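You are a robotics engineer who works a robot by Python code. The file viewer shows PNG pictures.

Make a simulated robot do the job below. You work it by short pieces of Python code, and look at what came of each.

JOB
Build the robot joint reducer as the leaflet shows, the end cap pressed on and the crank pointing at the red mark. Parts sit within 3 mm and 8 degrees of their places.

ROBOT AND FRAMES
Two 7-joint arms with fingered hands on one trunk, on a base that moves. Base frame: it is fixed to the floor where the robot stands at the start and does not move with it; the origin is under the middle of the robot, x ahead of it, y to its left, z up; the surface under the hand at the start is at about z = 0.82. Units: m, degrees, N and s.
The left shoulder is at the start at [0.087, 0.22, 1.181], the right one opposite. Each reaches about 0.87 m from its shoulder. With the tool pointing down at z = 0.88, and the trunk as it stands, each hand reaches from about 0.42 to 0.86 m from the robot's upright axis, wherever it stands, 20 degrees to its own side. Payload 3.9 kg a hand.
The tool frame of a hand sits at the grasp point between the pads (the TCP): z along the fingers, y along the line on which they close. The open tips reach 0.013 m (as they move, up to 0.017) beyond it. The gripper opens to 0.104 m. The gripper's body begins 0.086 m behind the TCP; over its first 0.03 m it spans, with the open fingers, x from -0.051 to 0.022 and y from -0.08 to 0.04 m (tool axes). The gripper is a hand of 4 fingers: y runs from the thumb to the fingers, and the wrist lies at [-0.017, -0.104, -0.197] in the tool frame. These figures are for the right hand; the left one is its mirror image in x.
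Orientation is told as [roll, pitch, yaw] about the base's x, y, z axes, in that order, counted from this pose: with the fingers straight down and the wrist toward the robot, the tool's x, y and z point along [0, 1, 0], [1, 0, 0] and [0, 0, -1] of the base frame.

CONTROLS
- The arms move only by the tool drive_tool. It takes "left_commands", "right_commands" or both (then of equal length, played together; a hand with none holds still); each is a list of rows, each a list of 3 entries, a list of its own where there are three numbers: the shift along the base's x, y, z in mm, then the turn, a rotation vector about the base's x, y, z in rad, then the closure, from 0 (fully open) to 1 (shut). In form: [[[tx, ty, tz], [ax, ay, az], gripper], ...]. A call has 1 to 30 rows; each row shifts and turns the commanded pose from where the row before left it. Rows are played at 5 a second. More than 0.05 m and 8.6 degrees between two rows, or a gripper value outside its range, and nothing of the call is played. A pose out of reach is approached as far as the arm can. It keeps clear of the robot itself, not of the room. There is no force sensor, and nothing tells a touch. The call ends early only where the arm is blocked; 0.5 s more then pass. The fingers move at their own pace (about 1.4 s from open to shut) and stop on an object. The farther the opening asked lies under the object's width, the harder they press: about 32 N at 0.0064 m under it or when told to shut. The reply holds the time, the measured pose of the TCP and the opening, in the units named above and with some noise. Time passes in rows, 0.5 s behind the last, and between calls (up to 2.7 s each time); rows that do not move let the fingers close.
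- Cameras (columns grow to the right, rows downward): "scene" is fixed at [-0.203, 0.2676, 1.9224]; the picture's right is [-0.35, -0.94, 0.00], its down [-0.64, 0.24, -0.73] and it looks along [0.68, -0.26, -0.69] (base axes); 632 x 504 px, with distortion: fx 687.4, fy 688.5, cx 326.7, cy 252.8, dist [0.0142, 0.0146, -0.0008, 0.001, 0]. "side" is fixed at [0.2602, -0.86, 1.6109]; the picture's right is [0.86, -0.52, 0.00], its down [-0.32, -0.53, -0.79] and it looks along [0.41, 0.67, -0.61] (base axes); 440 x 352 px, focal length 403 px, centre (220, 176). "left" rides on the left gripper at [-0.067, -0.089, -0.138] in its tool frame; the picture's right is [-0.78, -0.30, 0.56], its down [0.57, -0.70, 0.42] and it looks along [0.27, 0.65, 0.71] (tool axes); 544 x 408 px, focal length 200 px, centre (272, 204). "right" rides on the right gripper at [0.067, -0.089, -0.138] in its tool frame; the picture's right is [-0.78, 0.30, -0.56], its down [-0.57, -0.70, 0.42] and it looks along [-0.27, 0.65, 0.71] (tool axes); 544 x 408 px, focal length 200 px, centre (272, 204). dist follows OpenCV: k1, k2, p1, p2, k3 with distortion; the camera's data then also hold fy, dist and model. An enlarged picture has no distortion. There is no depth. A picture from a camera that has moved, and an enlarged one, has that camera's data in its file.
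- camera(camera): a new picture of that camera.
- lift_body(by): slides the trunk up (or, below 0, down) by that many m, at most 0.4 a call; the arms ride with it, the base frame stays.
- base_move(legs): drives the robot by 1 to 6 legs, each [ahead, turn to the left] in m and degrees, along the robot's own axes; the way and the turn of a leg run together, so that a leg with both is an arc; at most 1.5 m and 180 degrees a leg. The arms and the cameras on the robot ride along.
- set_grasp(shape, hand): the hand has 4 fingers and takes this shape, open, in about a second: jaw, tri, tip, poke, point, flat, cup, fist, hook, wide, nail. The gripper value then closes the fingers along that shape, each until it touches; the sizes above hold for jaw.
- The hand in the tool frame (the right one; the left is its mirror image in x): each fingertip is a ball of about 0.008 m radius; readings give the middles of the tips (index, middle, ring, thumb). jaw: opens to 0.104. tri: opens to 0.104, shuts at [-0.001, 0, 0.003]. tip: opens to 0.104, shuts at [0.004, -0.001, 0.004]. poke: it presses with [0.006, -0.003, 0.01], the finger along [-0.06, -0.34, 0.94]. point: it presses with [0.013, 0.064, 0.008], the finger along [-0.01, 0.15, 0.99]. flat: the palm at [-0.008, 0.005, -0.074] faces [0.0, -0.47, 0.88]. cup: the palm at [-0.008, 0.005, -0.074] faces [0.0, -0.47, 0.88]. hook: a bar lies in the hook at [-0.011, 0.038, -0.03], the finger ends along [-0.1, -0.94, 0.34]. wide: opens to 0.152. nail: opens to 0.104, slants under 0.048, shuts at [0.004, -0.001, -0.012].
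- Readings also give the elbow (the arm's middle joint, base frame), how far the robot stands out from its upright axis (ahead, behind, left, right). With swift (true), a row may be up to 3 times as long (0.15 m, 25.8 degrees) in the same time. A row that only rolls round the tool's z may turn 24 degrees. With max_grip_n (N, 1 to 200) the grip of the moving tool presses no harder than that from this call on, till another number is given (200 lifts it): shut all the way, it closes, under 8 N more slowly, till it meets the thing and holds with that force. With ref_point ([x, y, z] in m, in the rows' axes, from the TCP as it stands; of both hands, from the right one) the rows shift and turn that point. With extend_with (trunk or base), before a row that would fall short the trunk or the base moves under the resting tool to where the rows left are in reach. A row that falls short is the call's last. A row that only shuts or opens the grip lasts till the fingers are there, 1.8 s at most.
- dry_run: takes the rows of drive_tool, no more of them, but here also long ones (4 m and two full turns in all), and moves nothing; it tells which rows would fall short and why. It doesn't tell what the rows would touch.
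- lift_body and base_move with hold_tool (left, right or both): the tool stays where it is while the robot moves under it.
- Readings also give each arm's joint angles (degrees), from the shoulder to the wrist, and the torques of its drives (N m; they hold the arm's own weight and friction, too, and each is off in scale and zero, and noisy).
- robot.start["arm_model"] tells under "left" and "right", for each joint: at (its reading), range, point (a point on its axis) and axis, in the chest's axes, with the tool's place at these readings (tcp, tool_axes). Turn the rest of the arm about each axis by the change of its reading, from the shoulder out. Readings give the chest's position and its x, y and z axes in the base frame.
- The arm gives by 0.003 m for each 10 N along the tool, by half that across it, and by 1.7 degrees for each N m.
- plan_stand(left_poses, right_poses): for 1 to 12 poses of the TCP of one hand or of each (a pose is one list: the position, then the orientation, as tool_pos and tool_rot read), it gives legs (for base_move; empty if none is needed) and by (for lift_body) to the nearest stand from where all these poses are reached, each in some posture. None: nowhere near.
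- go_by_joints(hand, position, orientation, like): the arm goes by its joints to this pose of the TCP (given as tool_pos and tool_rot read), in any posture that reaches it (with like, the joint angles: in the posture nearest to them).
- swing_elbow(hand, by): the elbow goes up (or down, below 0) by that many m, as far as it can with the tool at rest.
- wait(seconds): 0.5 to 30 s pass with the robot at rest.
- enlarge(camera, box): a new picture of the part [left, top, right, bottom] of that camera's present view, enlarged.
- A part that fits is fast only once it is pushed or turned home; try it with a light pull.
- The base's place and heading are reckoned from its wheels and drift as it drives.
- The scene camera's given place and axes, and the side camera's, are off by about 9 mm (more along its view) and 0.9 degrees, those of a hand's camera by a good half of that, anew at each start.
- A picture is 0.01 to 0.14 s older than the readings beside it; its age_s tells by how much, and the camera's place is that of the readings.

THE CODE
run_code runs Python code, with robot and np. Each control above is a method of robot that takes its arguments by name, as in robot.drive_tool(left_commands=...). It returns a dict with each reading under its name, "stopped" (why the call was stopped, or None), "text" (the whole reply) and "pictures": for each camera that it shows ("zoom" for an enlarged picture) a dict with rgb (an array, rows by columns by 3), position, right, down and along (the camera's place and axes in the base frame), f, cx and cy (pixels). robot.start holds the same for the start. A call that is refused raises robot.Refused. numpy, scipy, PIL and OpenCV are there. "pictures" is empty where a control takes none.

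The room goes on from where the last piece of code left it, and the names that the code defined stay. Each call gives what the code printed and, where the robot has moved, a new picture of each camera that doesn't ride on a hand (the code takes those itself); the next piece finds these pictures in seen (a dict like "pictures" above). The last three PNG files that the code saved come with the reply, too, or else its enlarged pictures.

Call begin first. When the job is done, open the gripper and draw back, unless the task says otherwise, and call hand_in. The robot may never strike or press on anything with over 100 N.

Request:
begin()

```text
The code runs in /workdir/runs/start0.
time: 0.0
left_tool_pos: [0.52, 0.0977, 1.112]
left_tool_rot: [-0.1, 0.0, 0.0]
left_gripper_width: 0.1038
left_shape: jaw
left_fingertips: [[-0.0118, 0.0584, 0.0032], [0.0109, 0.0595, 0.0039], [0.0347, 0.0606, 0.0], [-0.0002, -0.06, 0.0007]]
left_joint angles: [57.1, 48.9, -33.3, 130.0, 52.2, -109.7, 68.4]
left_joint torques: [15.22, 4.19, 6.74, -1.32, -1.26, 0.61, 0.07]
left_elbow: [0.3141, 0.3847, 1.1068]
right_tool_pos: [0.4981, -0.3462, 1.1038]
right_tool_rot: [0.0, 0.0, 0.1]
right_gripper_width: 0.1036
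right_shape: jaw
right_fingertips: [[0.0122, 0.0576, 0.0028], [-0.0116, 0.0604, 0.0045], [-0.0349, 0.059, 0.0001], [-0.0006, -0.0605, 0.0006]]
right_joint angles: [29.0, 129.5, -22.5, 132.2, 100.8, -43.6, 41.4]
right_joint torques: [6.62, 8.5, 6.2, -5.0, -0.91, 0.6, 0.17]
right_elbow: [0.0572, -0.4526, 1.3516]
trunk travel left (down, up): [-0.625, 0.315]
robot x, y, heading: [0.0008, 0.0003, -0.1]
stands out: [0.597, 0.235, 0.463, 0.532]
chest position: [-0.0007, -0.0006, 1.1722]
chest axes: [[1.0, 0.0, -0.0002], [0.0, 1.0, 0.0001], [0.0002, -0.0001, 1.0]]
at 0 s; pictures: scene, side
```

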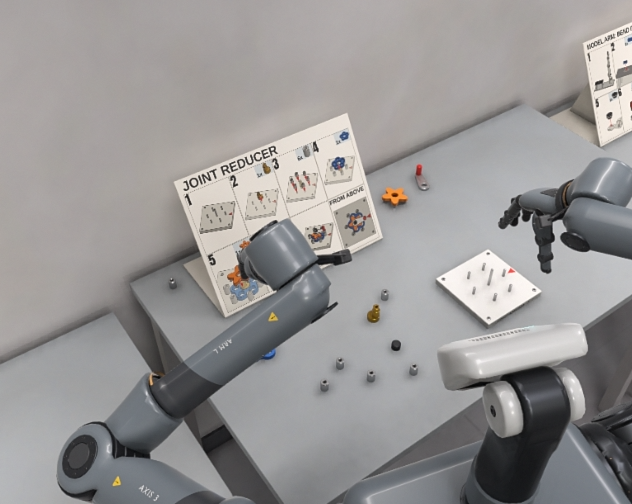

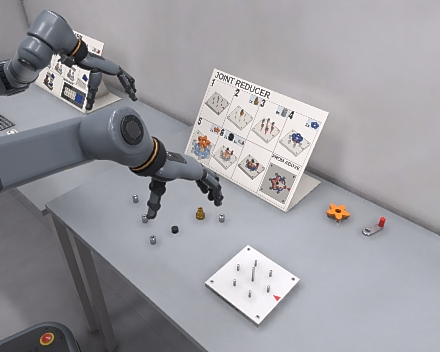

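```python
from PIL import Image
import cv2, json
def save(p,name,scale=1):
    im=Image.fromarray(np.asarray(p['rgb']).astype(np.uint8))
    if scale!=1: im=im.resize((int(im.width*scale),int(im.height*scale)),Image.LANCZOS)
    im.save(name)
r=robot.enlarge(camera='side',box=[180,60,340,220]); print(r['text']); save(r['pictures']['zoom'],'a.png')
r=robot.enlarge(camera='scene',box=[170,105,390,325]); save(r['pictures']['zoom'],'b.png')
print(r['pictures']['zoom']['rgb'].shape, {k:v for k,v in r['pictures']['zoom'].items() if k!='rgb'})
print(robot.start['arm_model'])
print(robot.start.keys())
```

```text
2.20 times; it has an f, cx and cy of its own
(504, 632, 3) {'position': array([-0.203 ,  0.2676,  1.9224]), 'right': array([-0.3527, -0.9357,  0.    ]), 'down': array([-0.6418,  0.242 , -0.7277]), 'along': array([ 0.6809, -0.2567, -0.6859]), 'f': 1579.2, 'cx': 423.2, 'cy': 338.5, 'age_s': 0.037}
{'left': {'at': [57.07, 48.87, -33.3, 129.98, 52.15, -109.65, 68.39], 'range': [[-66.0, 170.0], [-23.0, 147.0], [-147.0, 147.0], [2.0, 144.0], [-164.0, 164.0], [-115.0, 115.0], [-172.0, 172.0]], 'point': [[0.0698, 0.1536, 0.0001], [0.0871, 0.2204, 0.009], [0.149, 0.2757, -0.0158], [0.3144, 0.3869, -0.0625], [0.3521, 0.2943, -0.0096], [0.4151, 0.1141, 0.1355], [0.4482, 0.1141, 0.0915]], 'axis': [[0.0, -0.9554, -0.2955], [0.5434, -0.248, 0.802], [-0.7143, -0.6384, 0.2866], [0.0702, -0.4729, -0.8783], [-0.0746, 0.8755, -0.4773], [-0.7424, -0.3683, -0.5596], [-0.6019, 0.0, 0.7986]], 'slides': [False, False, False, False, False, False, False], 'tcp': [0.5196, 0.0973, -0.0611], 'tool_axes': [[-0.0001, 1.0, 0.0], [1.0, 0.0001, 0.0001], [0.0001, 0.0, -1.0]]}, 'right': {'at': [29.04, 129.47, -22.54, 132.22, 100.77, -43.62, 41.39], 'range': [[-66.0, 170.0], [-23.0, 147.0], [-147.0, 147.0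], [2.0, 144.0], [-164.0, 164.0], [-115.0, 115.0], [-172.0, 172.0]], 'point': [[0.0698, -0.1535, 0.0001], [0.0798, -0.2222, 0.0026], [0.0638, -0.2904, 0.0538], [0.0557, -0.4524, 0.1784], [0.1639, -0.422, 0.1659], [0.3932, -0.3626, 0.1285], [0.4263, -0.3626, 0.0846]], 'axis': [[0.0, -0.9553, 0.2956], [-0.8742, -0.1435, -0.4639], [-0.1842, -0.786, 0.5902], [-0.08, 0.6104, 0.788], [0.8492, 0.4557, -0.2668], [0.5277, -0.7505, 0.3978], [0.6016, -0.0003, -0.7988]], 'slides': [False, False, False, False, False, False, False], 'tcp': [0.4976, -0.3459, -0.0681], 'tool_axes': [[0.0005, 1.0, 0.0], [1.0, -0.0005, -0.0002], [-0.0002, 0.0, -1.0]]}}
dict_keys(['stopped', 'text', 'time', 'left_tool_pos', 'left_tool_rot', 'left_gripper_width', 'left_shape', 'left_fingertips', 'left_joint angles', 'left_joint torques', 'left_elbow', 'right_tool_pos', 'right_tool_rot', 'right_gripper_width', 'right_shape', 'right_fingertips', 'right_joint angles', 'right_joint torques', 'right_elbow', 'trunk travel left (down, up)', 'robot x, y, heading', 'stands out', 'chest position', 'chest axes', 'pictures', 'arm_model'])
at 0 s; pictures: a.png, b.png
```

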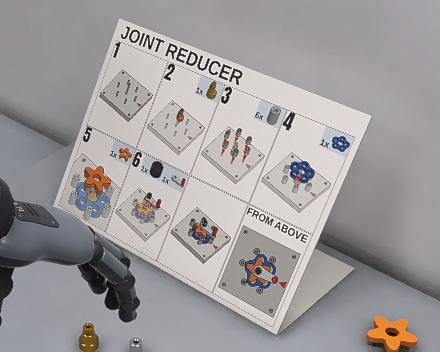

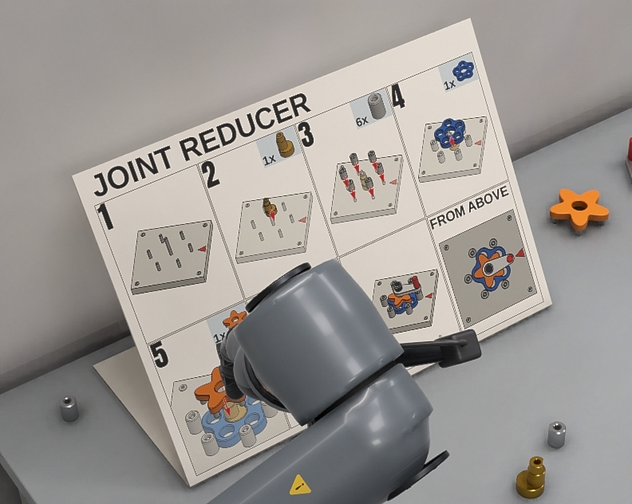

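```python
r=robot.camera(camera='left'); save(r['pictures']['left'],'a.png',2); print({k:v for k,v in r['pictures']['left'].items() if k!='rgb'})
r=robot.camera(camera='right'); save(r['pictures']['right'],'b.png',2);print(r['text'])
```

```text
{'position': array([0.4315, 0.0302, 1.2496]), 'right': array([-0.2956, -0.7752, -0.5583]), 'down': array([-0.7017,  0.5727, -0.4238]), 'along': array([ 0.6483,  0.2665, -0.7132]), 'f': 199.5, 'cx': 272.0, 'cy': 204.0, 'age_s': 0.039}
taken
at 0 s; pictures: a.png, b.png
```

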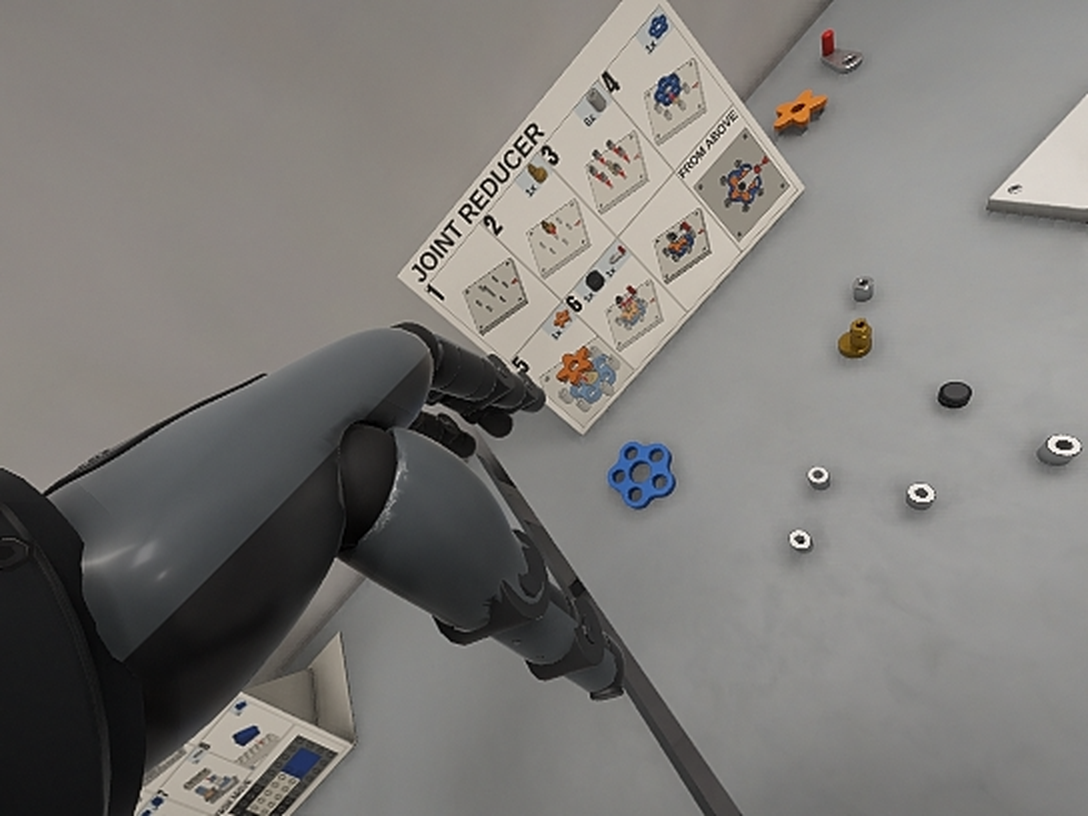

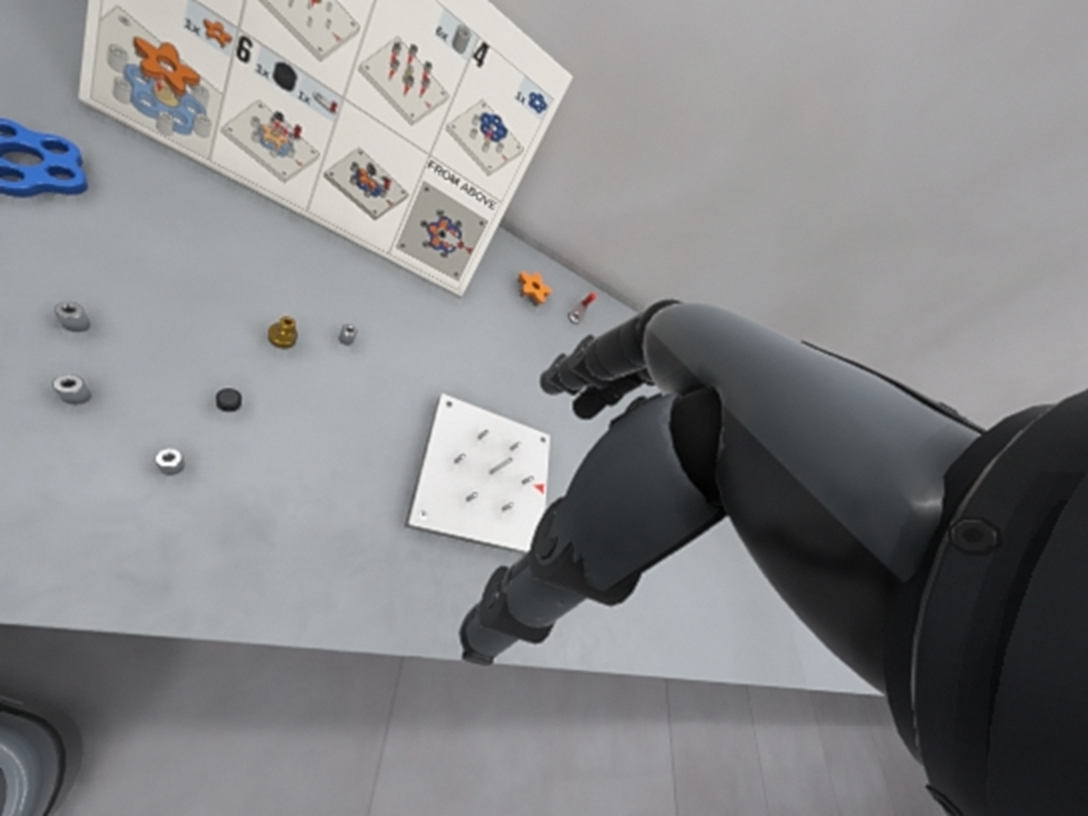

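```python
from scipy.spatial.transform import Rotation as Rot
R0=np.array([[0,1,0],[1,0,0],[0,0,-1.]]).T
def Rm(rpy): return Rot.from_euler('xyz',rpy,degrees=True).as_matrix()@R0
def rpy_of(R): return Rot.from_matrix(R@R0.T).as_euler('xyz',degrees=True)
S={'last':robot.start}
CMD={h:{'p':np.array(robot.start[h+'_tool_pos']),'R':Rm(robot.start[h+'_tool_rot']),'g':0.0} for h in ('left','right')}
def upd(r):
    S['last']=r; return r
def st(h,r=None):
    r=r or S['last']
    return f"{h} pos {r[h+'_tool_pos']} rot {r[h+'_tool_rot']} w {r[h+'_gripper_width']} stop {r['stopped']} t {r['time']}"
def sync(h):
    r=S['last']; CMD[h]['p']=np.array(r[h+'_tool_pos']); CMD[h]['R']=Rm(r[h+'_tool_rot'])
def rows_to(h,p=None,R=None,g=None,step=0.04,astep=7.5,p0=None,R0_=None,nmin=1):
    c=CMD[h]; p0=c['p'] if p0 is None else p0; Ra=c['R'] if R0_ is None else R0_
    p=p0 if p is None else np.array(p,float); R=Ra if R is None else R
    g=c['g'] if g is None else g
    d=p-p0; rv=Rot.from_matrix(R@Ra.T).as_rotvec()
    n=max(nmin,int(np.ceil(max(np.linalg.norm(d)/step,np.degrees(np.linalg.norm(rv))/astep)-1e-9)))
    return [[list(map(float,d/n*1000)),list(map(float,rv/n)),float(g)] for _ in range(n)],p,R,g
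def mv(h,p=None,R=None,g=None,step=0.04,astep=7.5,nmin=1,hold=0,quiet=False,**kw):
    rows,p,R,g=rows_to(h,p,R,g,step,astep,nmin=nmin)
    rows+= [[[0,0,0],[0,0,0],float(g)]]*hold
    for i in range(0,len(rows),30):
        r=upd(robot.drive_tool(**{h+'_commands':rows[i:i+30]},**kw))
        if r['stopped']: break
    CMD[h].update(p=p,R=R,g=g)
    err=np.linalg.norm(np.array(r[h+'_tool_pos'])-p)
    if r['stopped']:
        print('STOPPED',r['stopped']); print(r['text']); sync(h)
    if not quiet: print(st(h,r),'err %.4f'%err)
    return r
r=mv('left',[0.45,0.42,1.15])
print(r['text'])
```

```text
left pos [0.4502, 0.4201, 1.1493] rot [-0.1, 0.0, 0.0] w 0.1038 stop None t 2.5 err 0.0007
time: 2.5
left_tool_pos: [0.4502, 0.4201, 1.1493]
left_tool_rot: [-0.1, 0.0, 0.0]
left_gripper_width: 0.1038
left_shape: jaw
left_fingertips: [[-0.0118, 0.0584, 0.0032], [0.0109, 0.0595, 0.0039], [0.0347, 0.0606, 0.0], [-0.0002, -0.06, 0.0007]]
left_joint angles: [4.4, 70.5, 35.8, 126.9, 77.0, -101.1, 25.6]
left_joint torques: [9.09, 11.48, 5.62, -0.61, -1.03, 0.93, 0.08]
left_elbow: [0.1067, 0.5018, 1.0934]
right_tool_pos: [0.4984, -0.3465, 1.1036]
right_tool_rot: [0.0, 0.0, 0.1]
right_gripper_width: 0.1036
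right_shape: jaw
right_fingertips: [[0.0122, 0.0576, 0.0028], [-0.0116, 0.0604, 0.0045], [-0.0349, 0.0601, -0.0004], [-0.0006, -0.0605, 0.0006]]
right_joint angles: [29.1, 129.4, -22.4, 132.1, 101.0, -43.8, 41.2]
right_joint torques: [6.25, 9.01, 6.27, -4.95, -0.91, 0.59, 0.16]
right_elbow: [0.0564, -0.4566, 1.3491]
left joints allow a turn about the tool's z of: [100.0, -70.0]
trunk travel left (down, up): [-0.625, 0.315]
robot x, y, heading: [0.0008, 0.0003, -0.1]
stands out: [0.576, 0.235, 0.574, 0.533]
chest position: [-0.001, -0.0001, 1.1713]
chest axes: [[1.0, 0.0001, -0.0002], [-0.0001, 1.0, 0.0004], [0.0002, -0.0004, 1.0]]
at 2 s; pictures: scene, side
```

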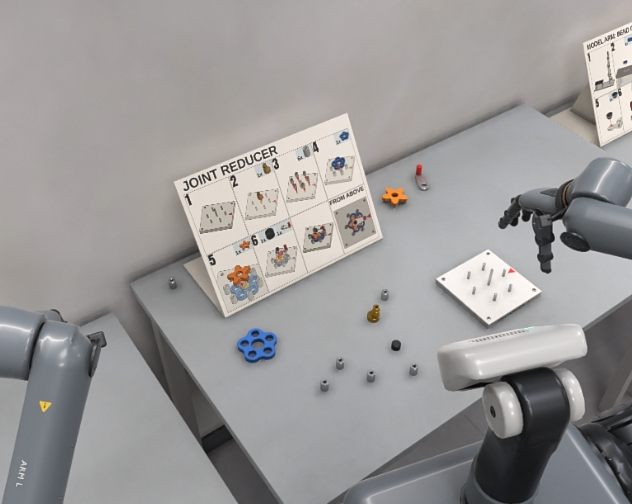

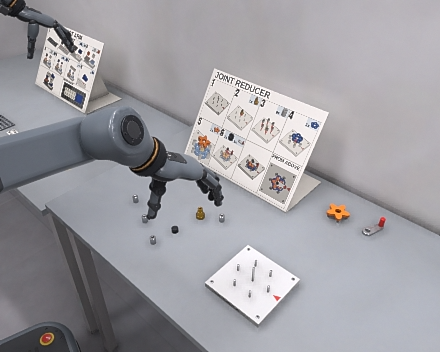

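```python
def zoom(cam,box,name=None,scale=1):
    r=robot.enlarge(camera=cam,box=[int(b) for b in box]); p=r['pictures']['zoom']
    if name: save(p,name,scale)
    return p
zoom('scene',[185,150,290,250],'a.png',1.6)
zoom('scene',[270,115,375,215],'b.png',1.6)
zoom('scene',[200,215,305,315],'c.png',1.6)
```

```text
at 2 s; pictures: a.png, b.png, c.png
```

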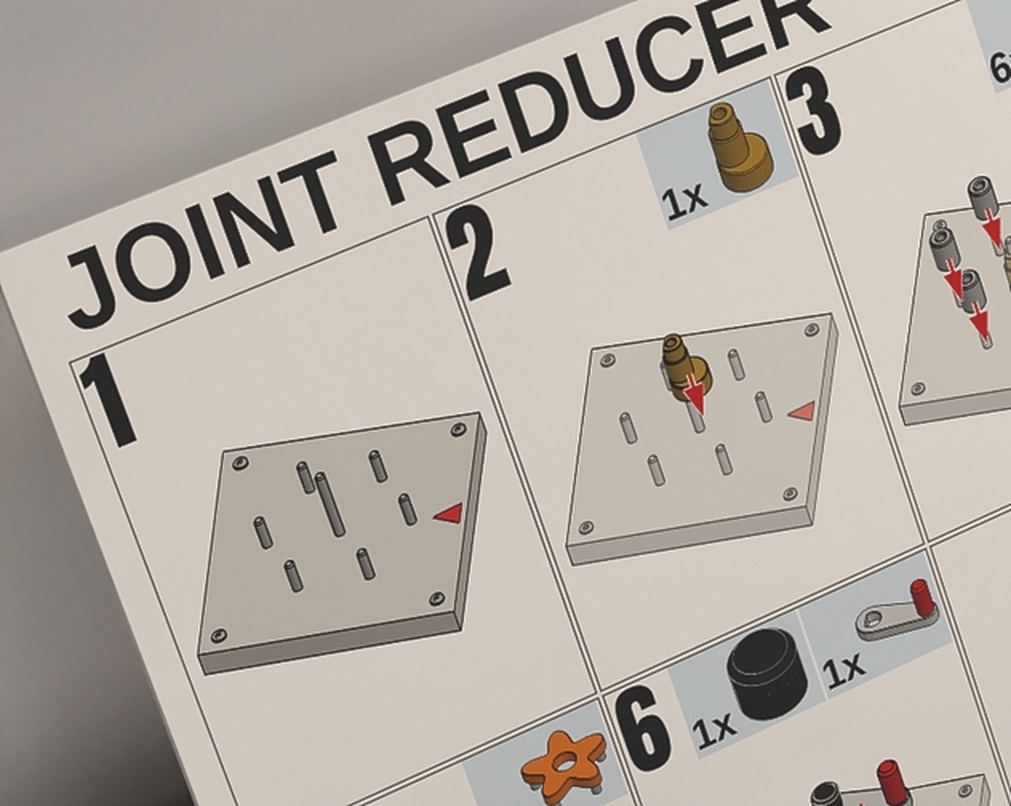

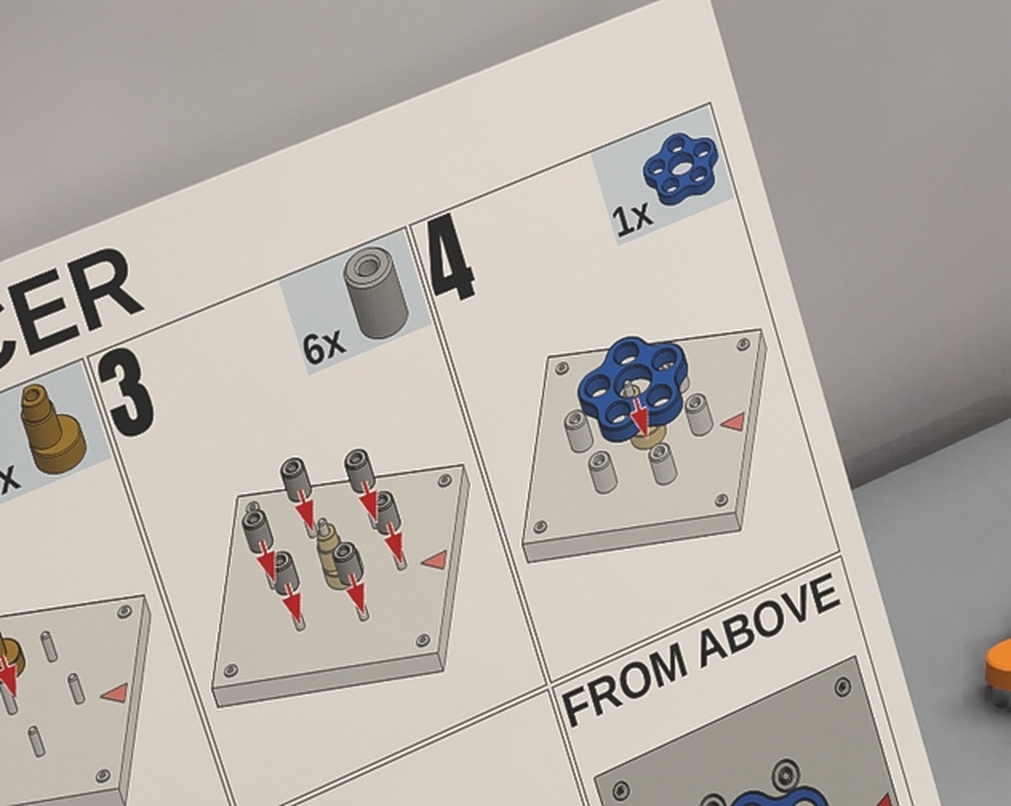

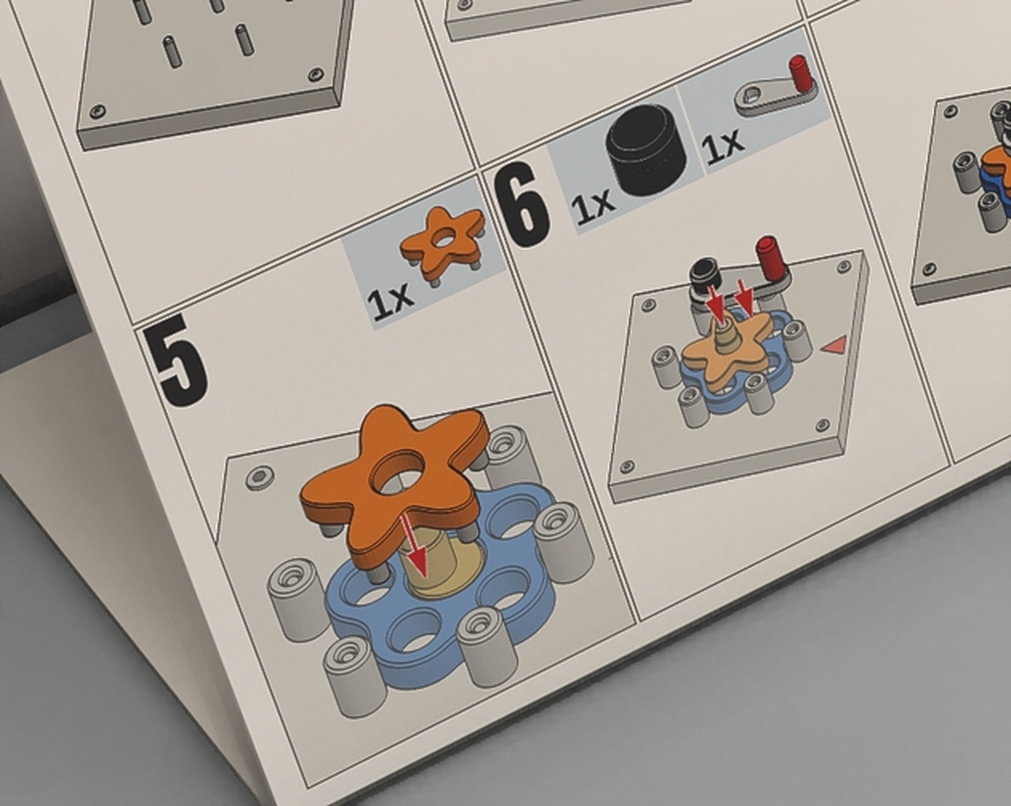

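```python
zoom('scene',[285,180,390,270],'a.png',1.6)
zoom('scene',[435,245,545,330],'b.png',1.6)
zoom('side',[200,240,300,330],'c.png',2)
```

```text
at 2 s; pictures: a.png, b.png, c.png
```

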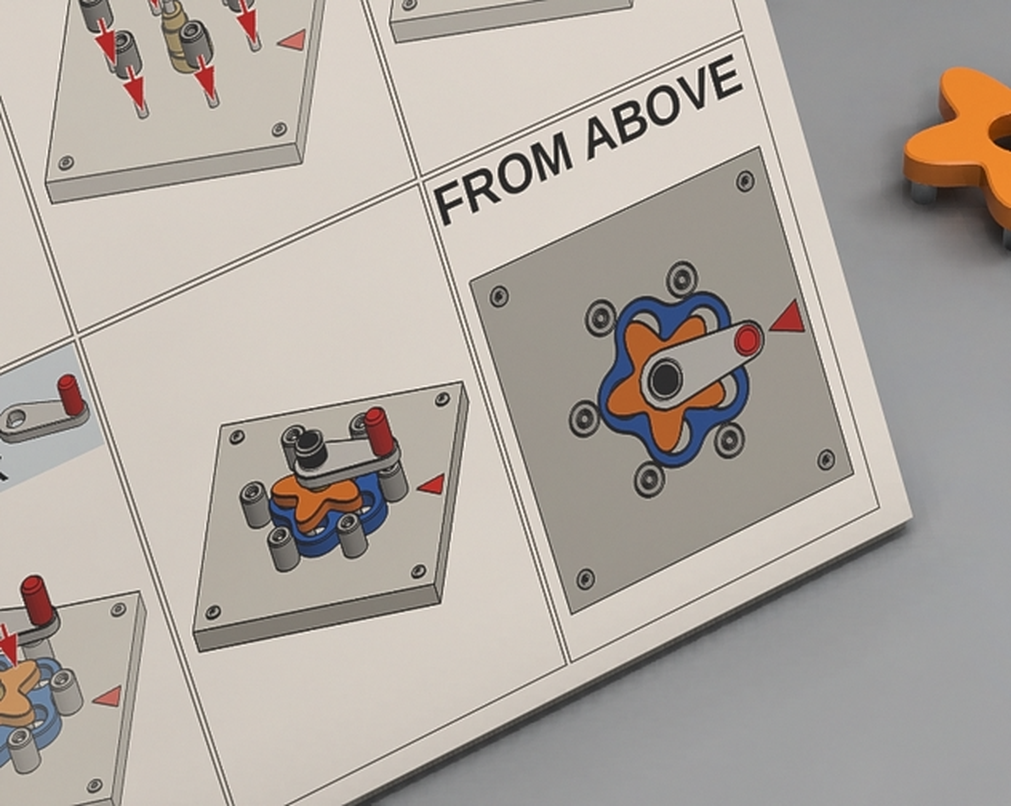

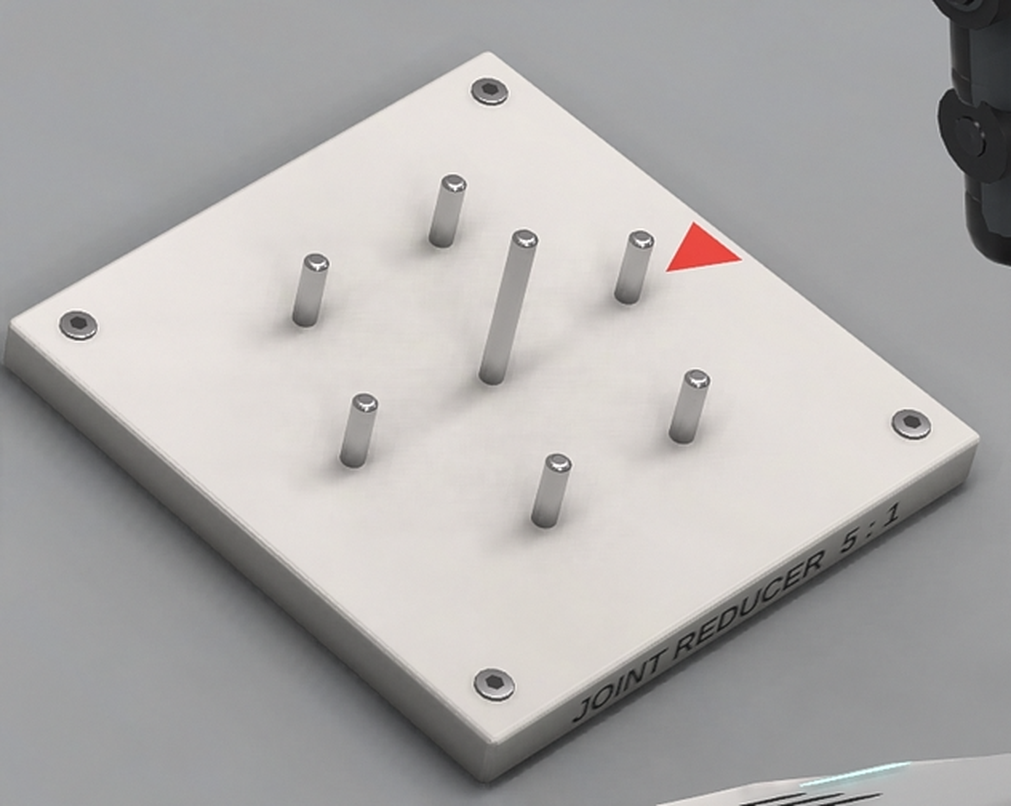

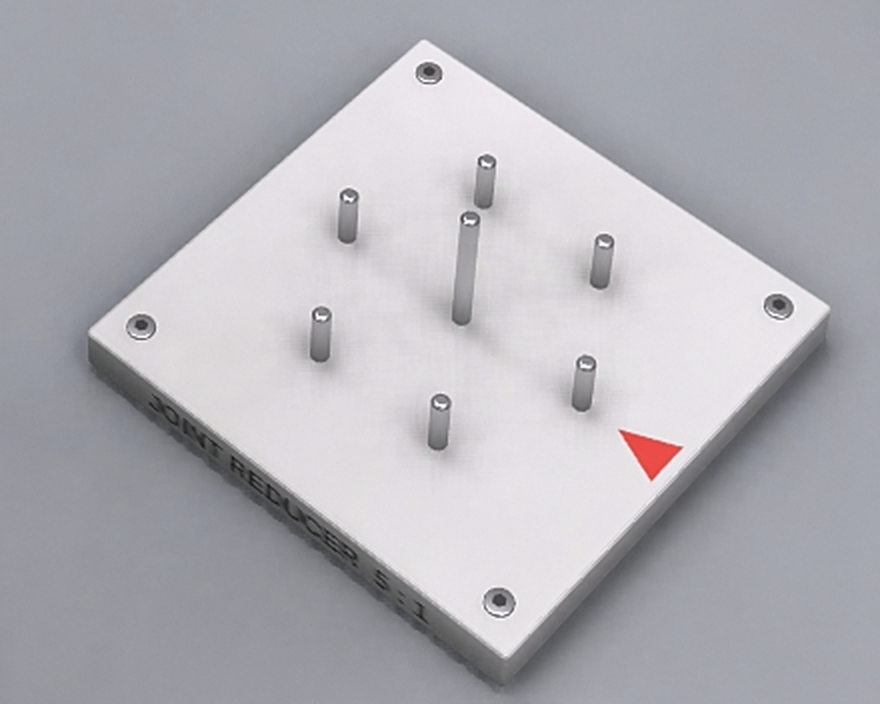

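```python
zoom('scene',[310,280,430,395],'a.png',1.6)
zoom('scene',[365,150,470,225],'b.png',1.6)
zoom('side',[320,195,395,245],'c.png',2)
```

```text
at 2 s; pictures: a.png, b.png, c.png
```

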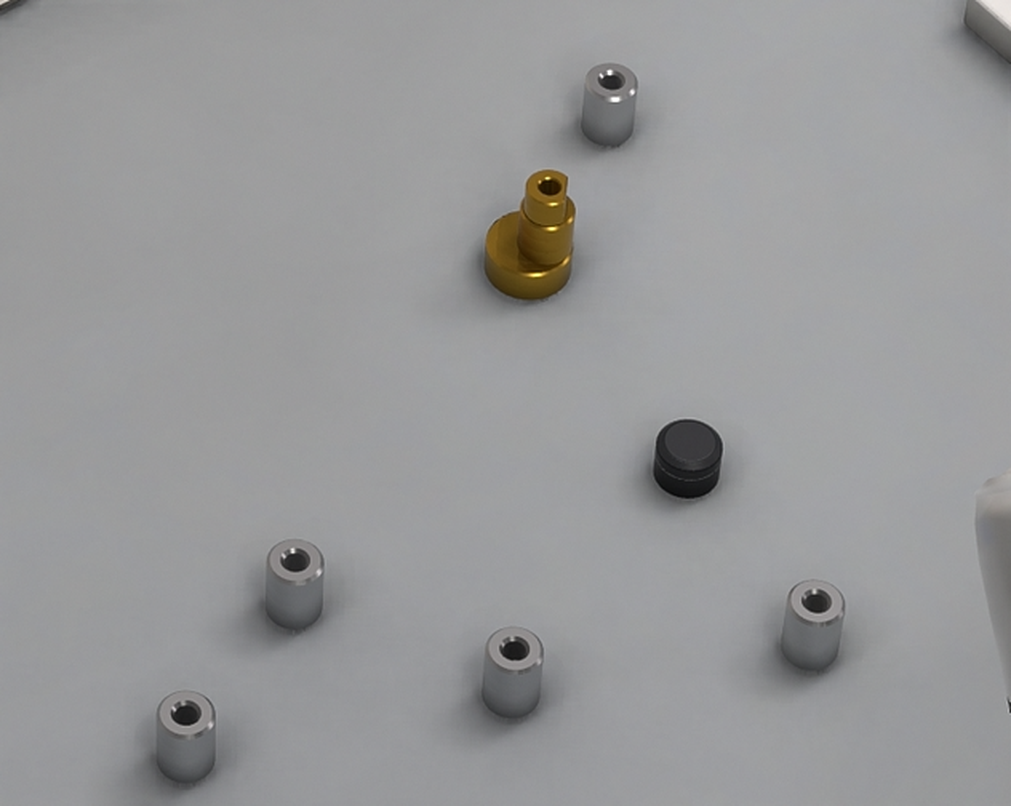

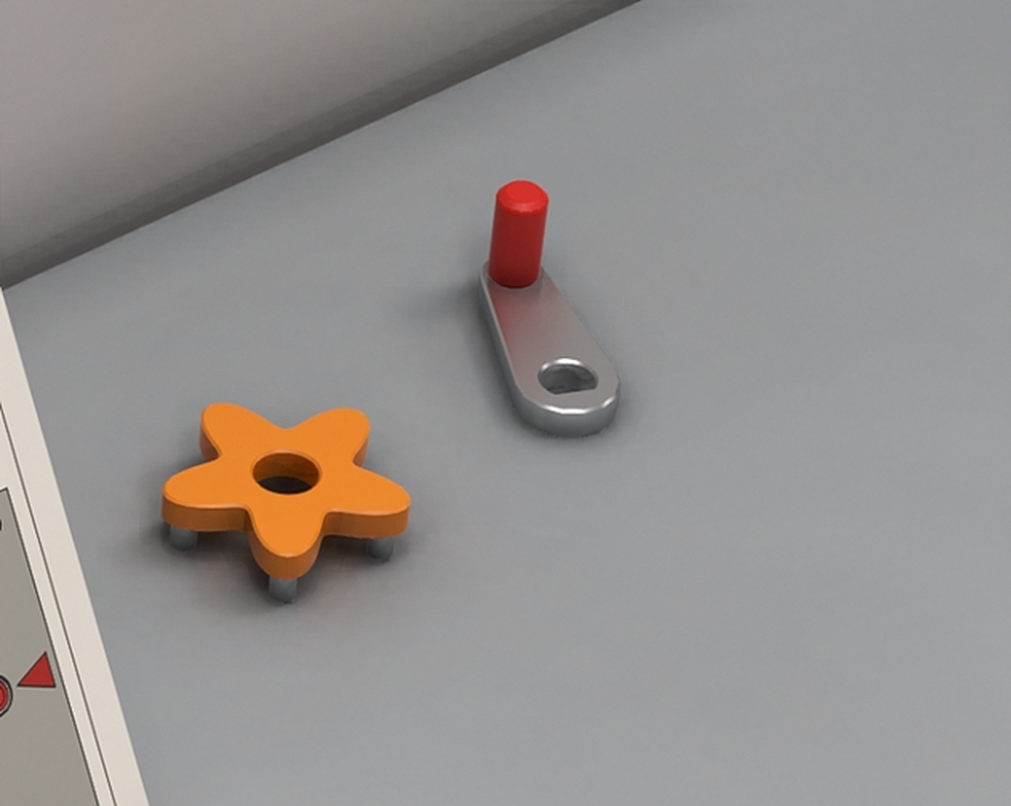

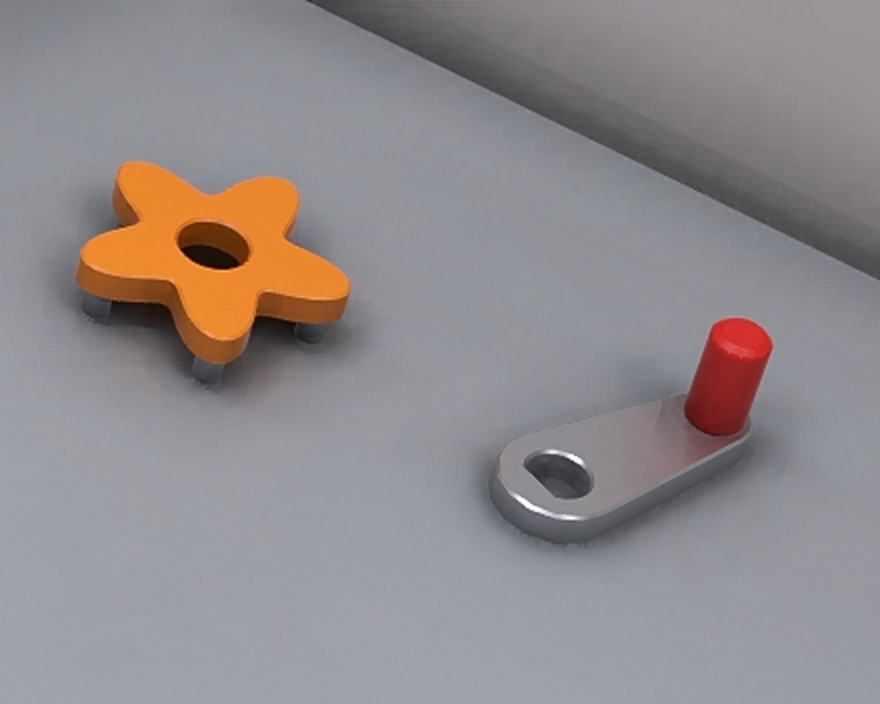

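```python
zoom('scene',[210,305,315,385],'a.png',1.6)
zoom('side',[160,190,235,250],'b.png',2)
zoom('scene',[130,245,235,325],'c.png',1.6)
```

```text
at 2 s; pictures: a.png, b.png, c.png
```

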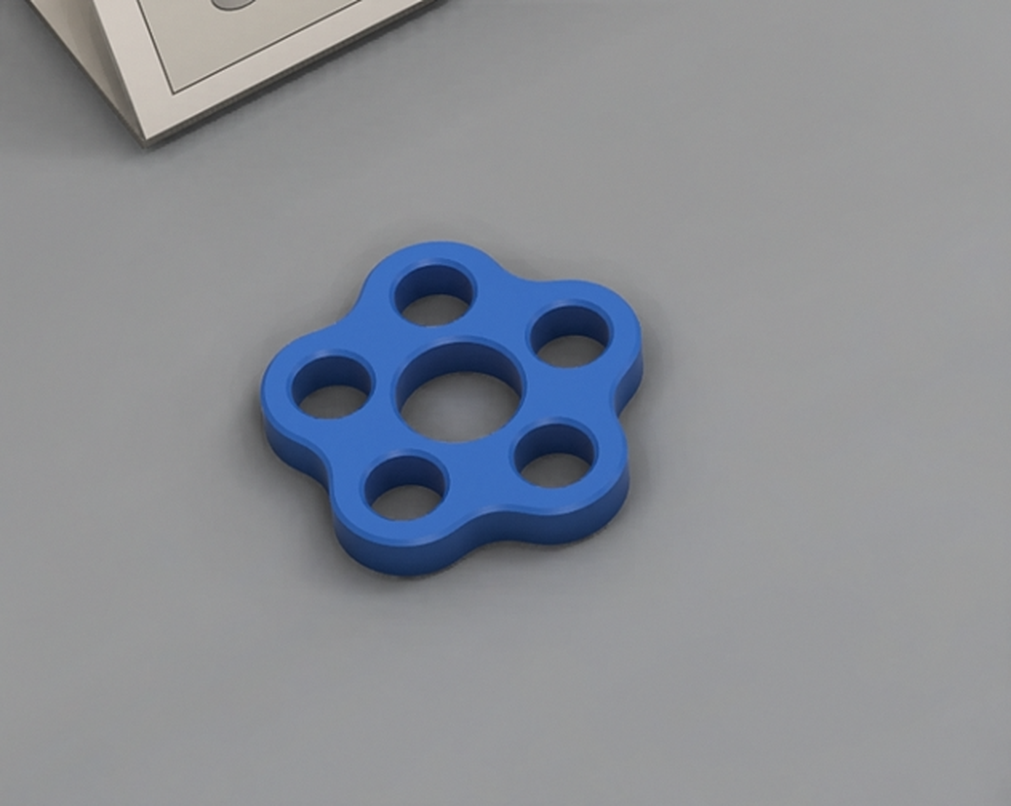

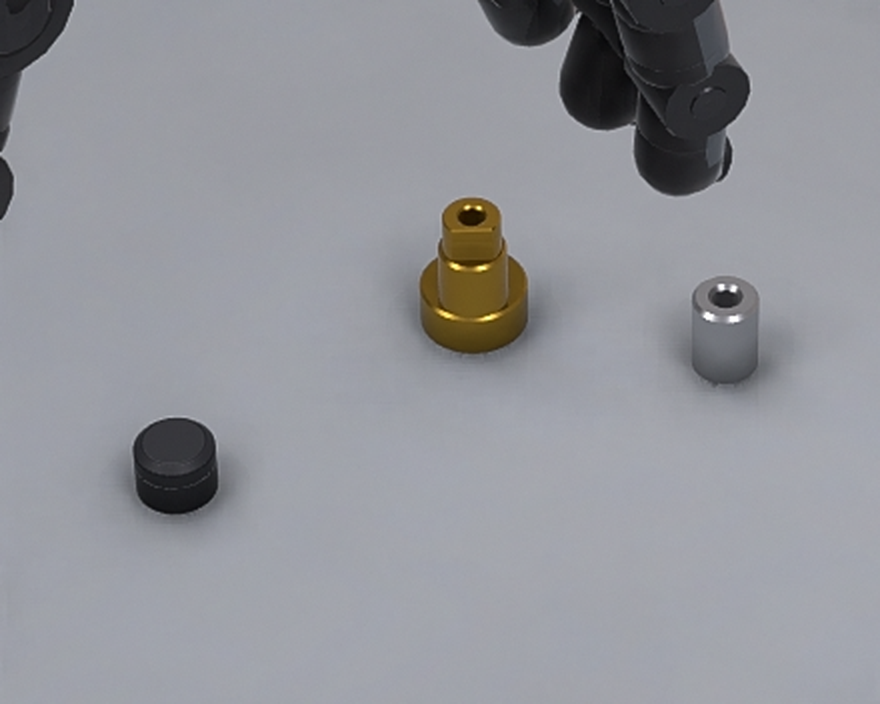

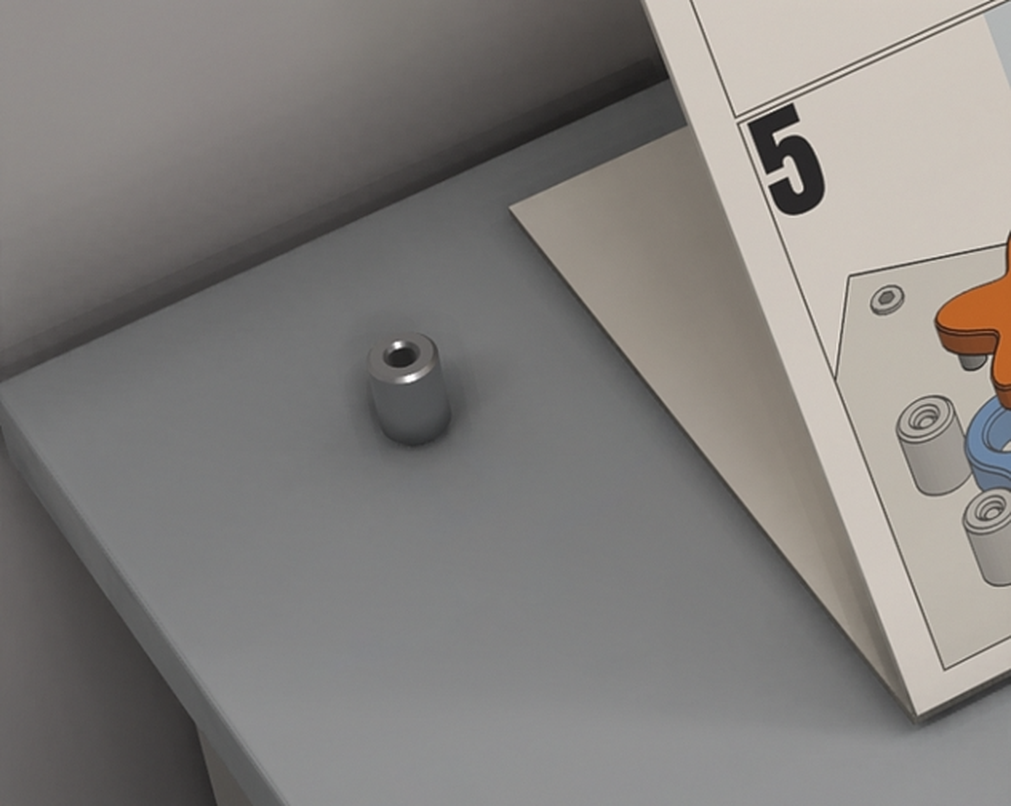

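```python
def camR(p):
    M=np.array([p['right'],p['down'],p['along']],float)
    U,_,Vt=np.linalg.svd(M); return U@Vt
def ray(p,uv):
    d=camR(p).T@np.array([(uv[0]-p['cx'])/p['f'],(uv[1]-p['cy'])/p.get('fy',p['f']),1.]); return np.array(p['position'],float),d/np.linalg.norm(d)
def onz(p,uv,z):
    o,d=ray(p,uv); return o+d*(z-o[2])/d[2]
def proj(p,X):
    X=np.atleast_2d(X); c=(X-np.array(p['position']))@camR(p).T
    return np.squeeze(np.c_[p['cx']+p['f']*c[:,0]/c[:,2],p['cy']+p.get('fy',p['f'])*c[:,1]/c[:,2]])
def tri(rays):
    A=np.zeros((3,3));b=np.zeros(3)
    for o,d in rays:
        M=np.eye(3)-np.outer(d,d);A+=M;b+=M@o
    X=np.linalg.solve(A,b); return X,[float(np.linalg.norm(np.cross(X-o,d))) for o,d in rays]
sc=seen['scene']; sd=seen['side']
print({k:v for k,v in sc.items() if k!='rgb'});print({k:v for k,v in sd.items() if k!='rgb'})
for n,uv in dict(cam=(373,317),r1=(385,297),r2=(340,366),r3=(371,379),r4=(414,373),r5=(324,388),r6=(173,286),cap=(396,348),blue=(257,348),star=(395,201),crank=(424,187),plate=(488,287),leafL=(225,318),leafR=(383,239),leafback=(183,264),tabc=(130,283),tab2=(523,103)).items():
    print(n,onz(sc,uv,0.82).round(3))
A=zoom('scene',[435,245,545,330]); B=zoom('side',[200,240,300,330])
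print({k:v for k,v in A.items() if k!='rgb'});print({k:v for k,v in B.items() if k!='rgb'})
pa=dict(s1=(489,91),s2=(911,423),s3=(494,684),s4=(78,324),c=(525,238),cb=(492,376),p0=(642,239),p0b=(627,296),red=(666,271))
pb=dict(s1=(778,305),s2=(499,601),s3=(141,325),s4=(429,72),c=(470,218),cb=(462,318),p0=(586,362),p0b=(582,404),red=(618,429))
for k in pa:
    X,e=tri([ray(A,np.array(pa[k])/1.6),ray(B,np.array(pb[k])/2)]);print(k,X.round(4),np.round(e,4))
print(tri([ray(sc,(173,180)),ray(sd,(214,69))]),tri([ray(sc,(347,113)),ray(sd,(330,112))]))
```

```text
{'position': array([-0.203 ,  0.2676,  1.9224]), 'right': array([-0.3527, -0.9357,  0.    ]), 'down': array([-0.6418,  0.242 , -0.7277]), 'along': array([ 0.6809, -0.2567, -0.6859]), 'f': 687.4, 'cx': 326.7, 'cy': 252.8, 'fy': 688.5, 'dist': array([ 0.0142,  0.0146, -0.0008,  0.001 ,  0.    ]), 'model': 'radial', 'age_s': 0.046}
{'position': array([ 0.2602, -0.86  ,  1.6109]), 'right': array([ 0.8555, -0.5178,  0.    ]), 'down': array([-0.3183, -0.5259, -0.7888]), 'along': array([ 0.4084,  0.6748, -0.6147]), 'f': 402.9, 'cx': 220.0, 'cy': 176.0, 'age_s': 0.035}
cam [ 0.671 -0.167  0.82 ]
r1 [ 0.715 -0.215  0.82 ]
r2 [ 0.575 -0.054  0.82 ]
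r3 [ 0.524 -0.099  0.82 ]
r4 [ 0.508 -0.184  0.82 ]
r5 [ 0.537 -0.006  0.82 ]
r6 [0.911 0.213 0.82 ]
cap [ 0.577 -0.177  0.82 ]
blue [0.677 0.088 0.82 ]
star [ 1.009 -0.375  0.82 ]
crank [ 1.035 -0.47   0.82 ]
plate [ 0.662 -0.441  0.82 ]
leafL [0.779 0.128 0.82 ]
leafR [ 0.889 -0.288  0.82 ]
leafback [0.973 0.177 0.82 ]
tabc [0.955 0.301 0.82 ]
tab2 [ 1.301 -0.937  0.82 ]
{'position': array([-0.203 ,  0.2676,  1.9224]), 'right': array([-0.3527, -0.9357,  0.    ]), 'down': array([-0.6418,  0.242 , -0.7277]), 'along': array([ 0.6809, -0.2567, -0.6859]), 'f': 3964.0, 'cx': -624.0, 'cy': 52.2, 'age_s': 0.046}
{'position': array([ 0.2602, -0.86  ,  1.6109]), 'right': array([ 0.8555, -0.5178,  0.    ]), 'down': array([-0.3183, -0.5259, -0.7888]), 'along': array([ 0.4084,  0.6748, -0.6147]), 'f': 1575.7, 'cx': 102.7, 'cy': -250.3, 'age_s': 0.035}
s1 [ 0.7001 -0.456   0.8765] [0.0052 0.0052]
s2 [ 0.5752 -0.4922  0.8738] [0.0029 0.0029]
s3 [ 0.541  -0.3646  0.8708] [0.0036 0.0036]
s4 [ 0.6667 -0.3289  0.8736] [0.0058 0.0058]
c [ 0.621  -0.4111  0.9171] [0.0044 0.0044]
cb [ 0.621  -0.4109  0.8726] [0.0043 0.0043]
p0 [ 0.6319 -0.4529  0.8924] [0.004 0.004]
p0b [ 0.6322 -0.453   0.8735] [0.0041 0.0041]
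red [ 0.6354 -0.4652  0.8743] [0.0041 0.0041]
(array([0.87076771, 0.17138083, 1.11447625]), [0.014421477552608695, 0.014421477552608745]) (array([ 0.97700525, -0.22638772,  1.1169951 ]), [0.010332269826431966, 0.01033226982643216])
at 2 s; pictures: 020_zoom.png, 021_zoom.png
```

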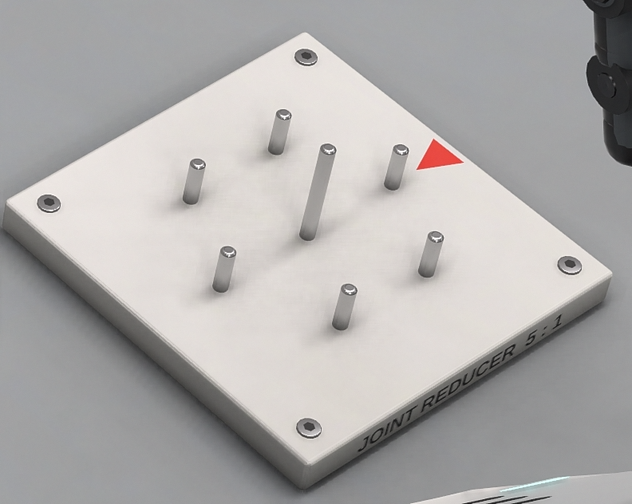

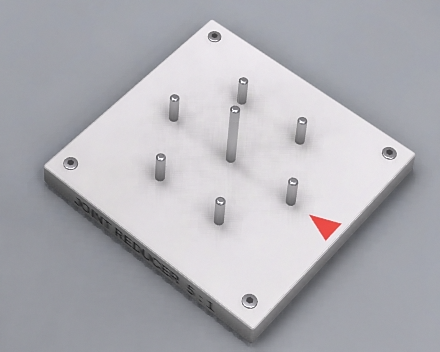

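```python
import pickle
MOUNT={'right':dict(p=np.array([0.067,-0.089,-0.138])),'left':dict(p=np.array([-0.067,-0.089,-0.138]))}
SIZE={'scene':(632,504),'side':(440,352),'left':(544,408),'right':(544,408)}
def pic(cam):
    p=robot.camera(camera=cam)['pictures'][cam]; p['cam']=cam; return p
def zoom(cam,box,name=None,scale=1):
    W,H=SIZE[cam]; l,t,r_,b=[int(round(x)) for x in box]
    if l<0: r_-=l;l=0
    if t<0: b-=t;t=0
    if r_>W: l-=r_-W;r_=W
    if b>H: t-=b-H;b=H
    r=robot.enlarge(camera=cam,box=[max(l,0),max(t,0),r_,b]); p=r['pictures']['zoom']; p['cam']=cam
    if name: save(p,name,scale)
    return p
def zoom_pts(cam,P,full=None,margin=8,maxz=6):
    full=full or pic(cam); uv=np.atleast_2d(proj(full,P)); W,H=SIZE[cam]
    lo=uv.min(0)-margin;hi=uv.max(0)+margin;c=(lo+hi)/2
    w=max(hi[0]-lo[0],(hi[1]-lo[1])*W/H,W/maxz);h=w*H/W
    return zoom(cam,[c[0]-w/2,c[1]-h/2,c[0]+w/2,c[1]+h/2])
def montage(ims,name,cols=2,scale=1):
    ims=[np.asarray(i['rgb'] if isinstance(i,dict) else i).astype(np.uint8) for i in ims]
    h=max(i.shape[0] for i in ims);w=max(i.shape[1] for i in ims);rows=(len(ims)+cols-1)//cols
    M=np.zeros((rows*h,cols*w,3),np.uint8)
    for k,i in enumerate(ims): M[k//cols*h:k//cols*h+i.shape[0],k%cols*w:k%cols*w+i.shape[1]]=i
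    save({'rgb':M},name,scale)
PL=np.array([[0.70,-0.456,0.86],[0.575,-0.492,0.86],[0.541,-0.365,0.86],[0.667,-0.329,0.86]])
V=[]
for p,rpy in [([0.56,-0.50,1.02],[0,0,0]),([0.66,-0.52,1.02],[0,0,40]),([0.52,-0.46,1.03],[0,0,-35])]:
    mv('right',p,Rm(rpy),hold=2)
    f=pic('right'); z=zoom_pts('right',PL,f,margin=20); V.append((f,z))
montage([x for v in V for x in v],'a.png')
```

```text
right pos [0.5591, -0.4994, 1.0196] rot [0.0, 0.0, 0.1] w 0.1036 stop None t 4.1 err 0.0012
right pos [0.6604, -0.5203, 1.019] rot [0.1, 0.1, 40.0] w 0.1036 stop None t 6.2 err 0.0011
right pos [0.5207, -0.4613, 1.0296] rot [-0.2, -0.1, -35.1] w 0.1036 stop None t 8.8 err 0.0015
at 9 s; pictures: scene, side, a.png
```

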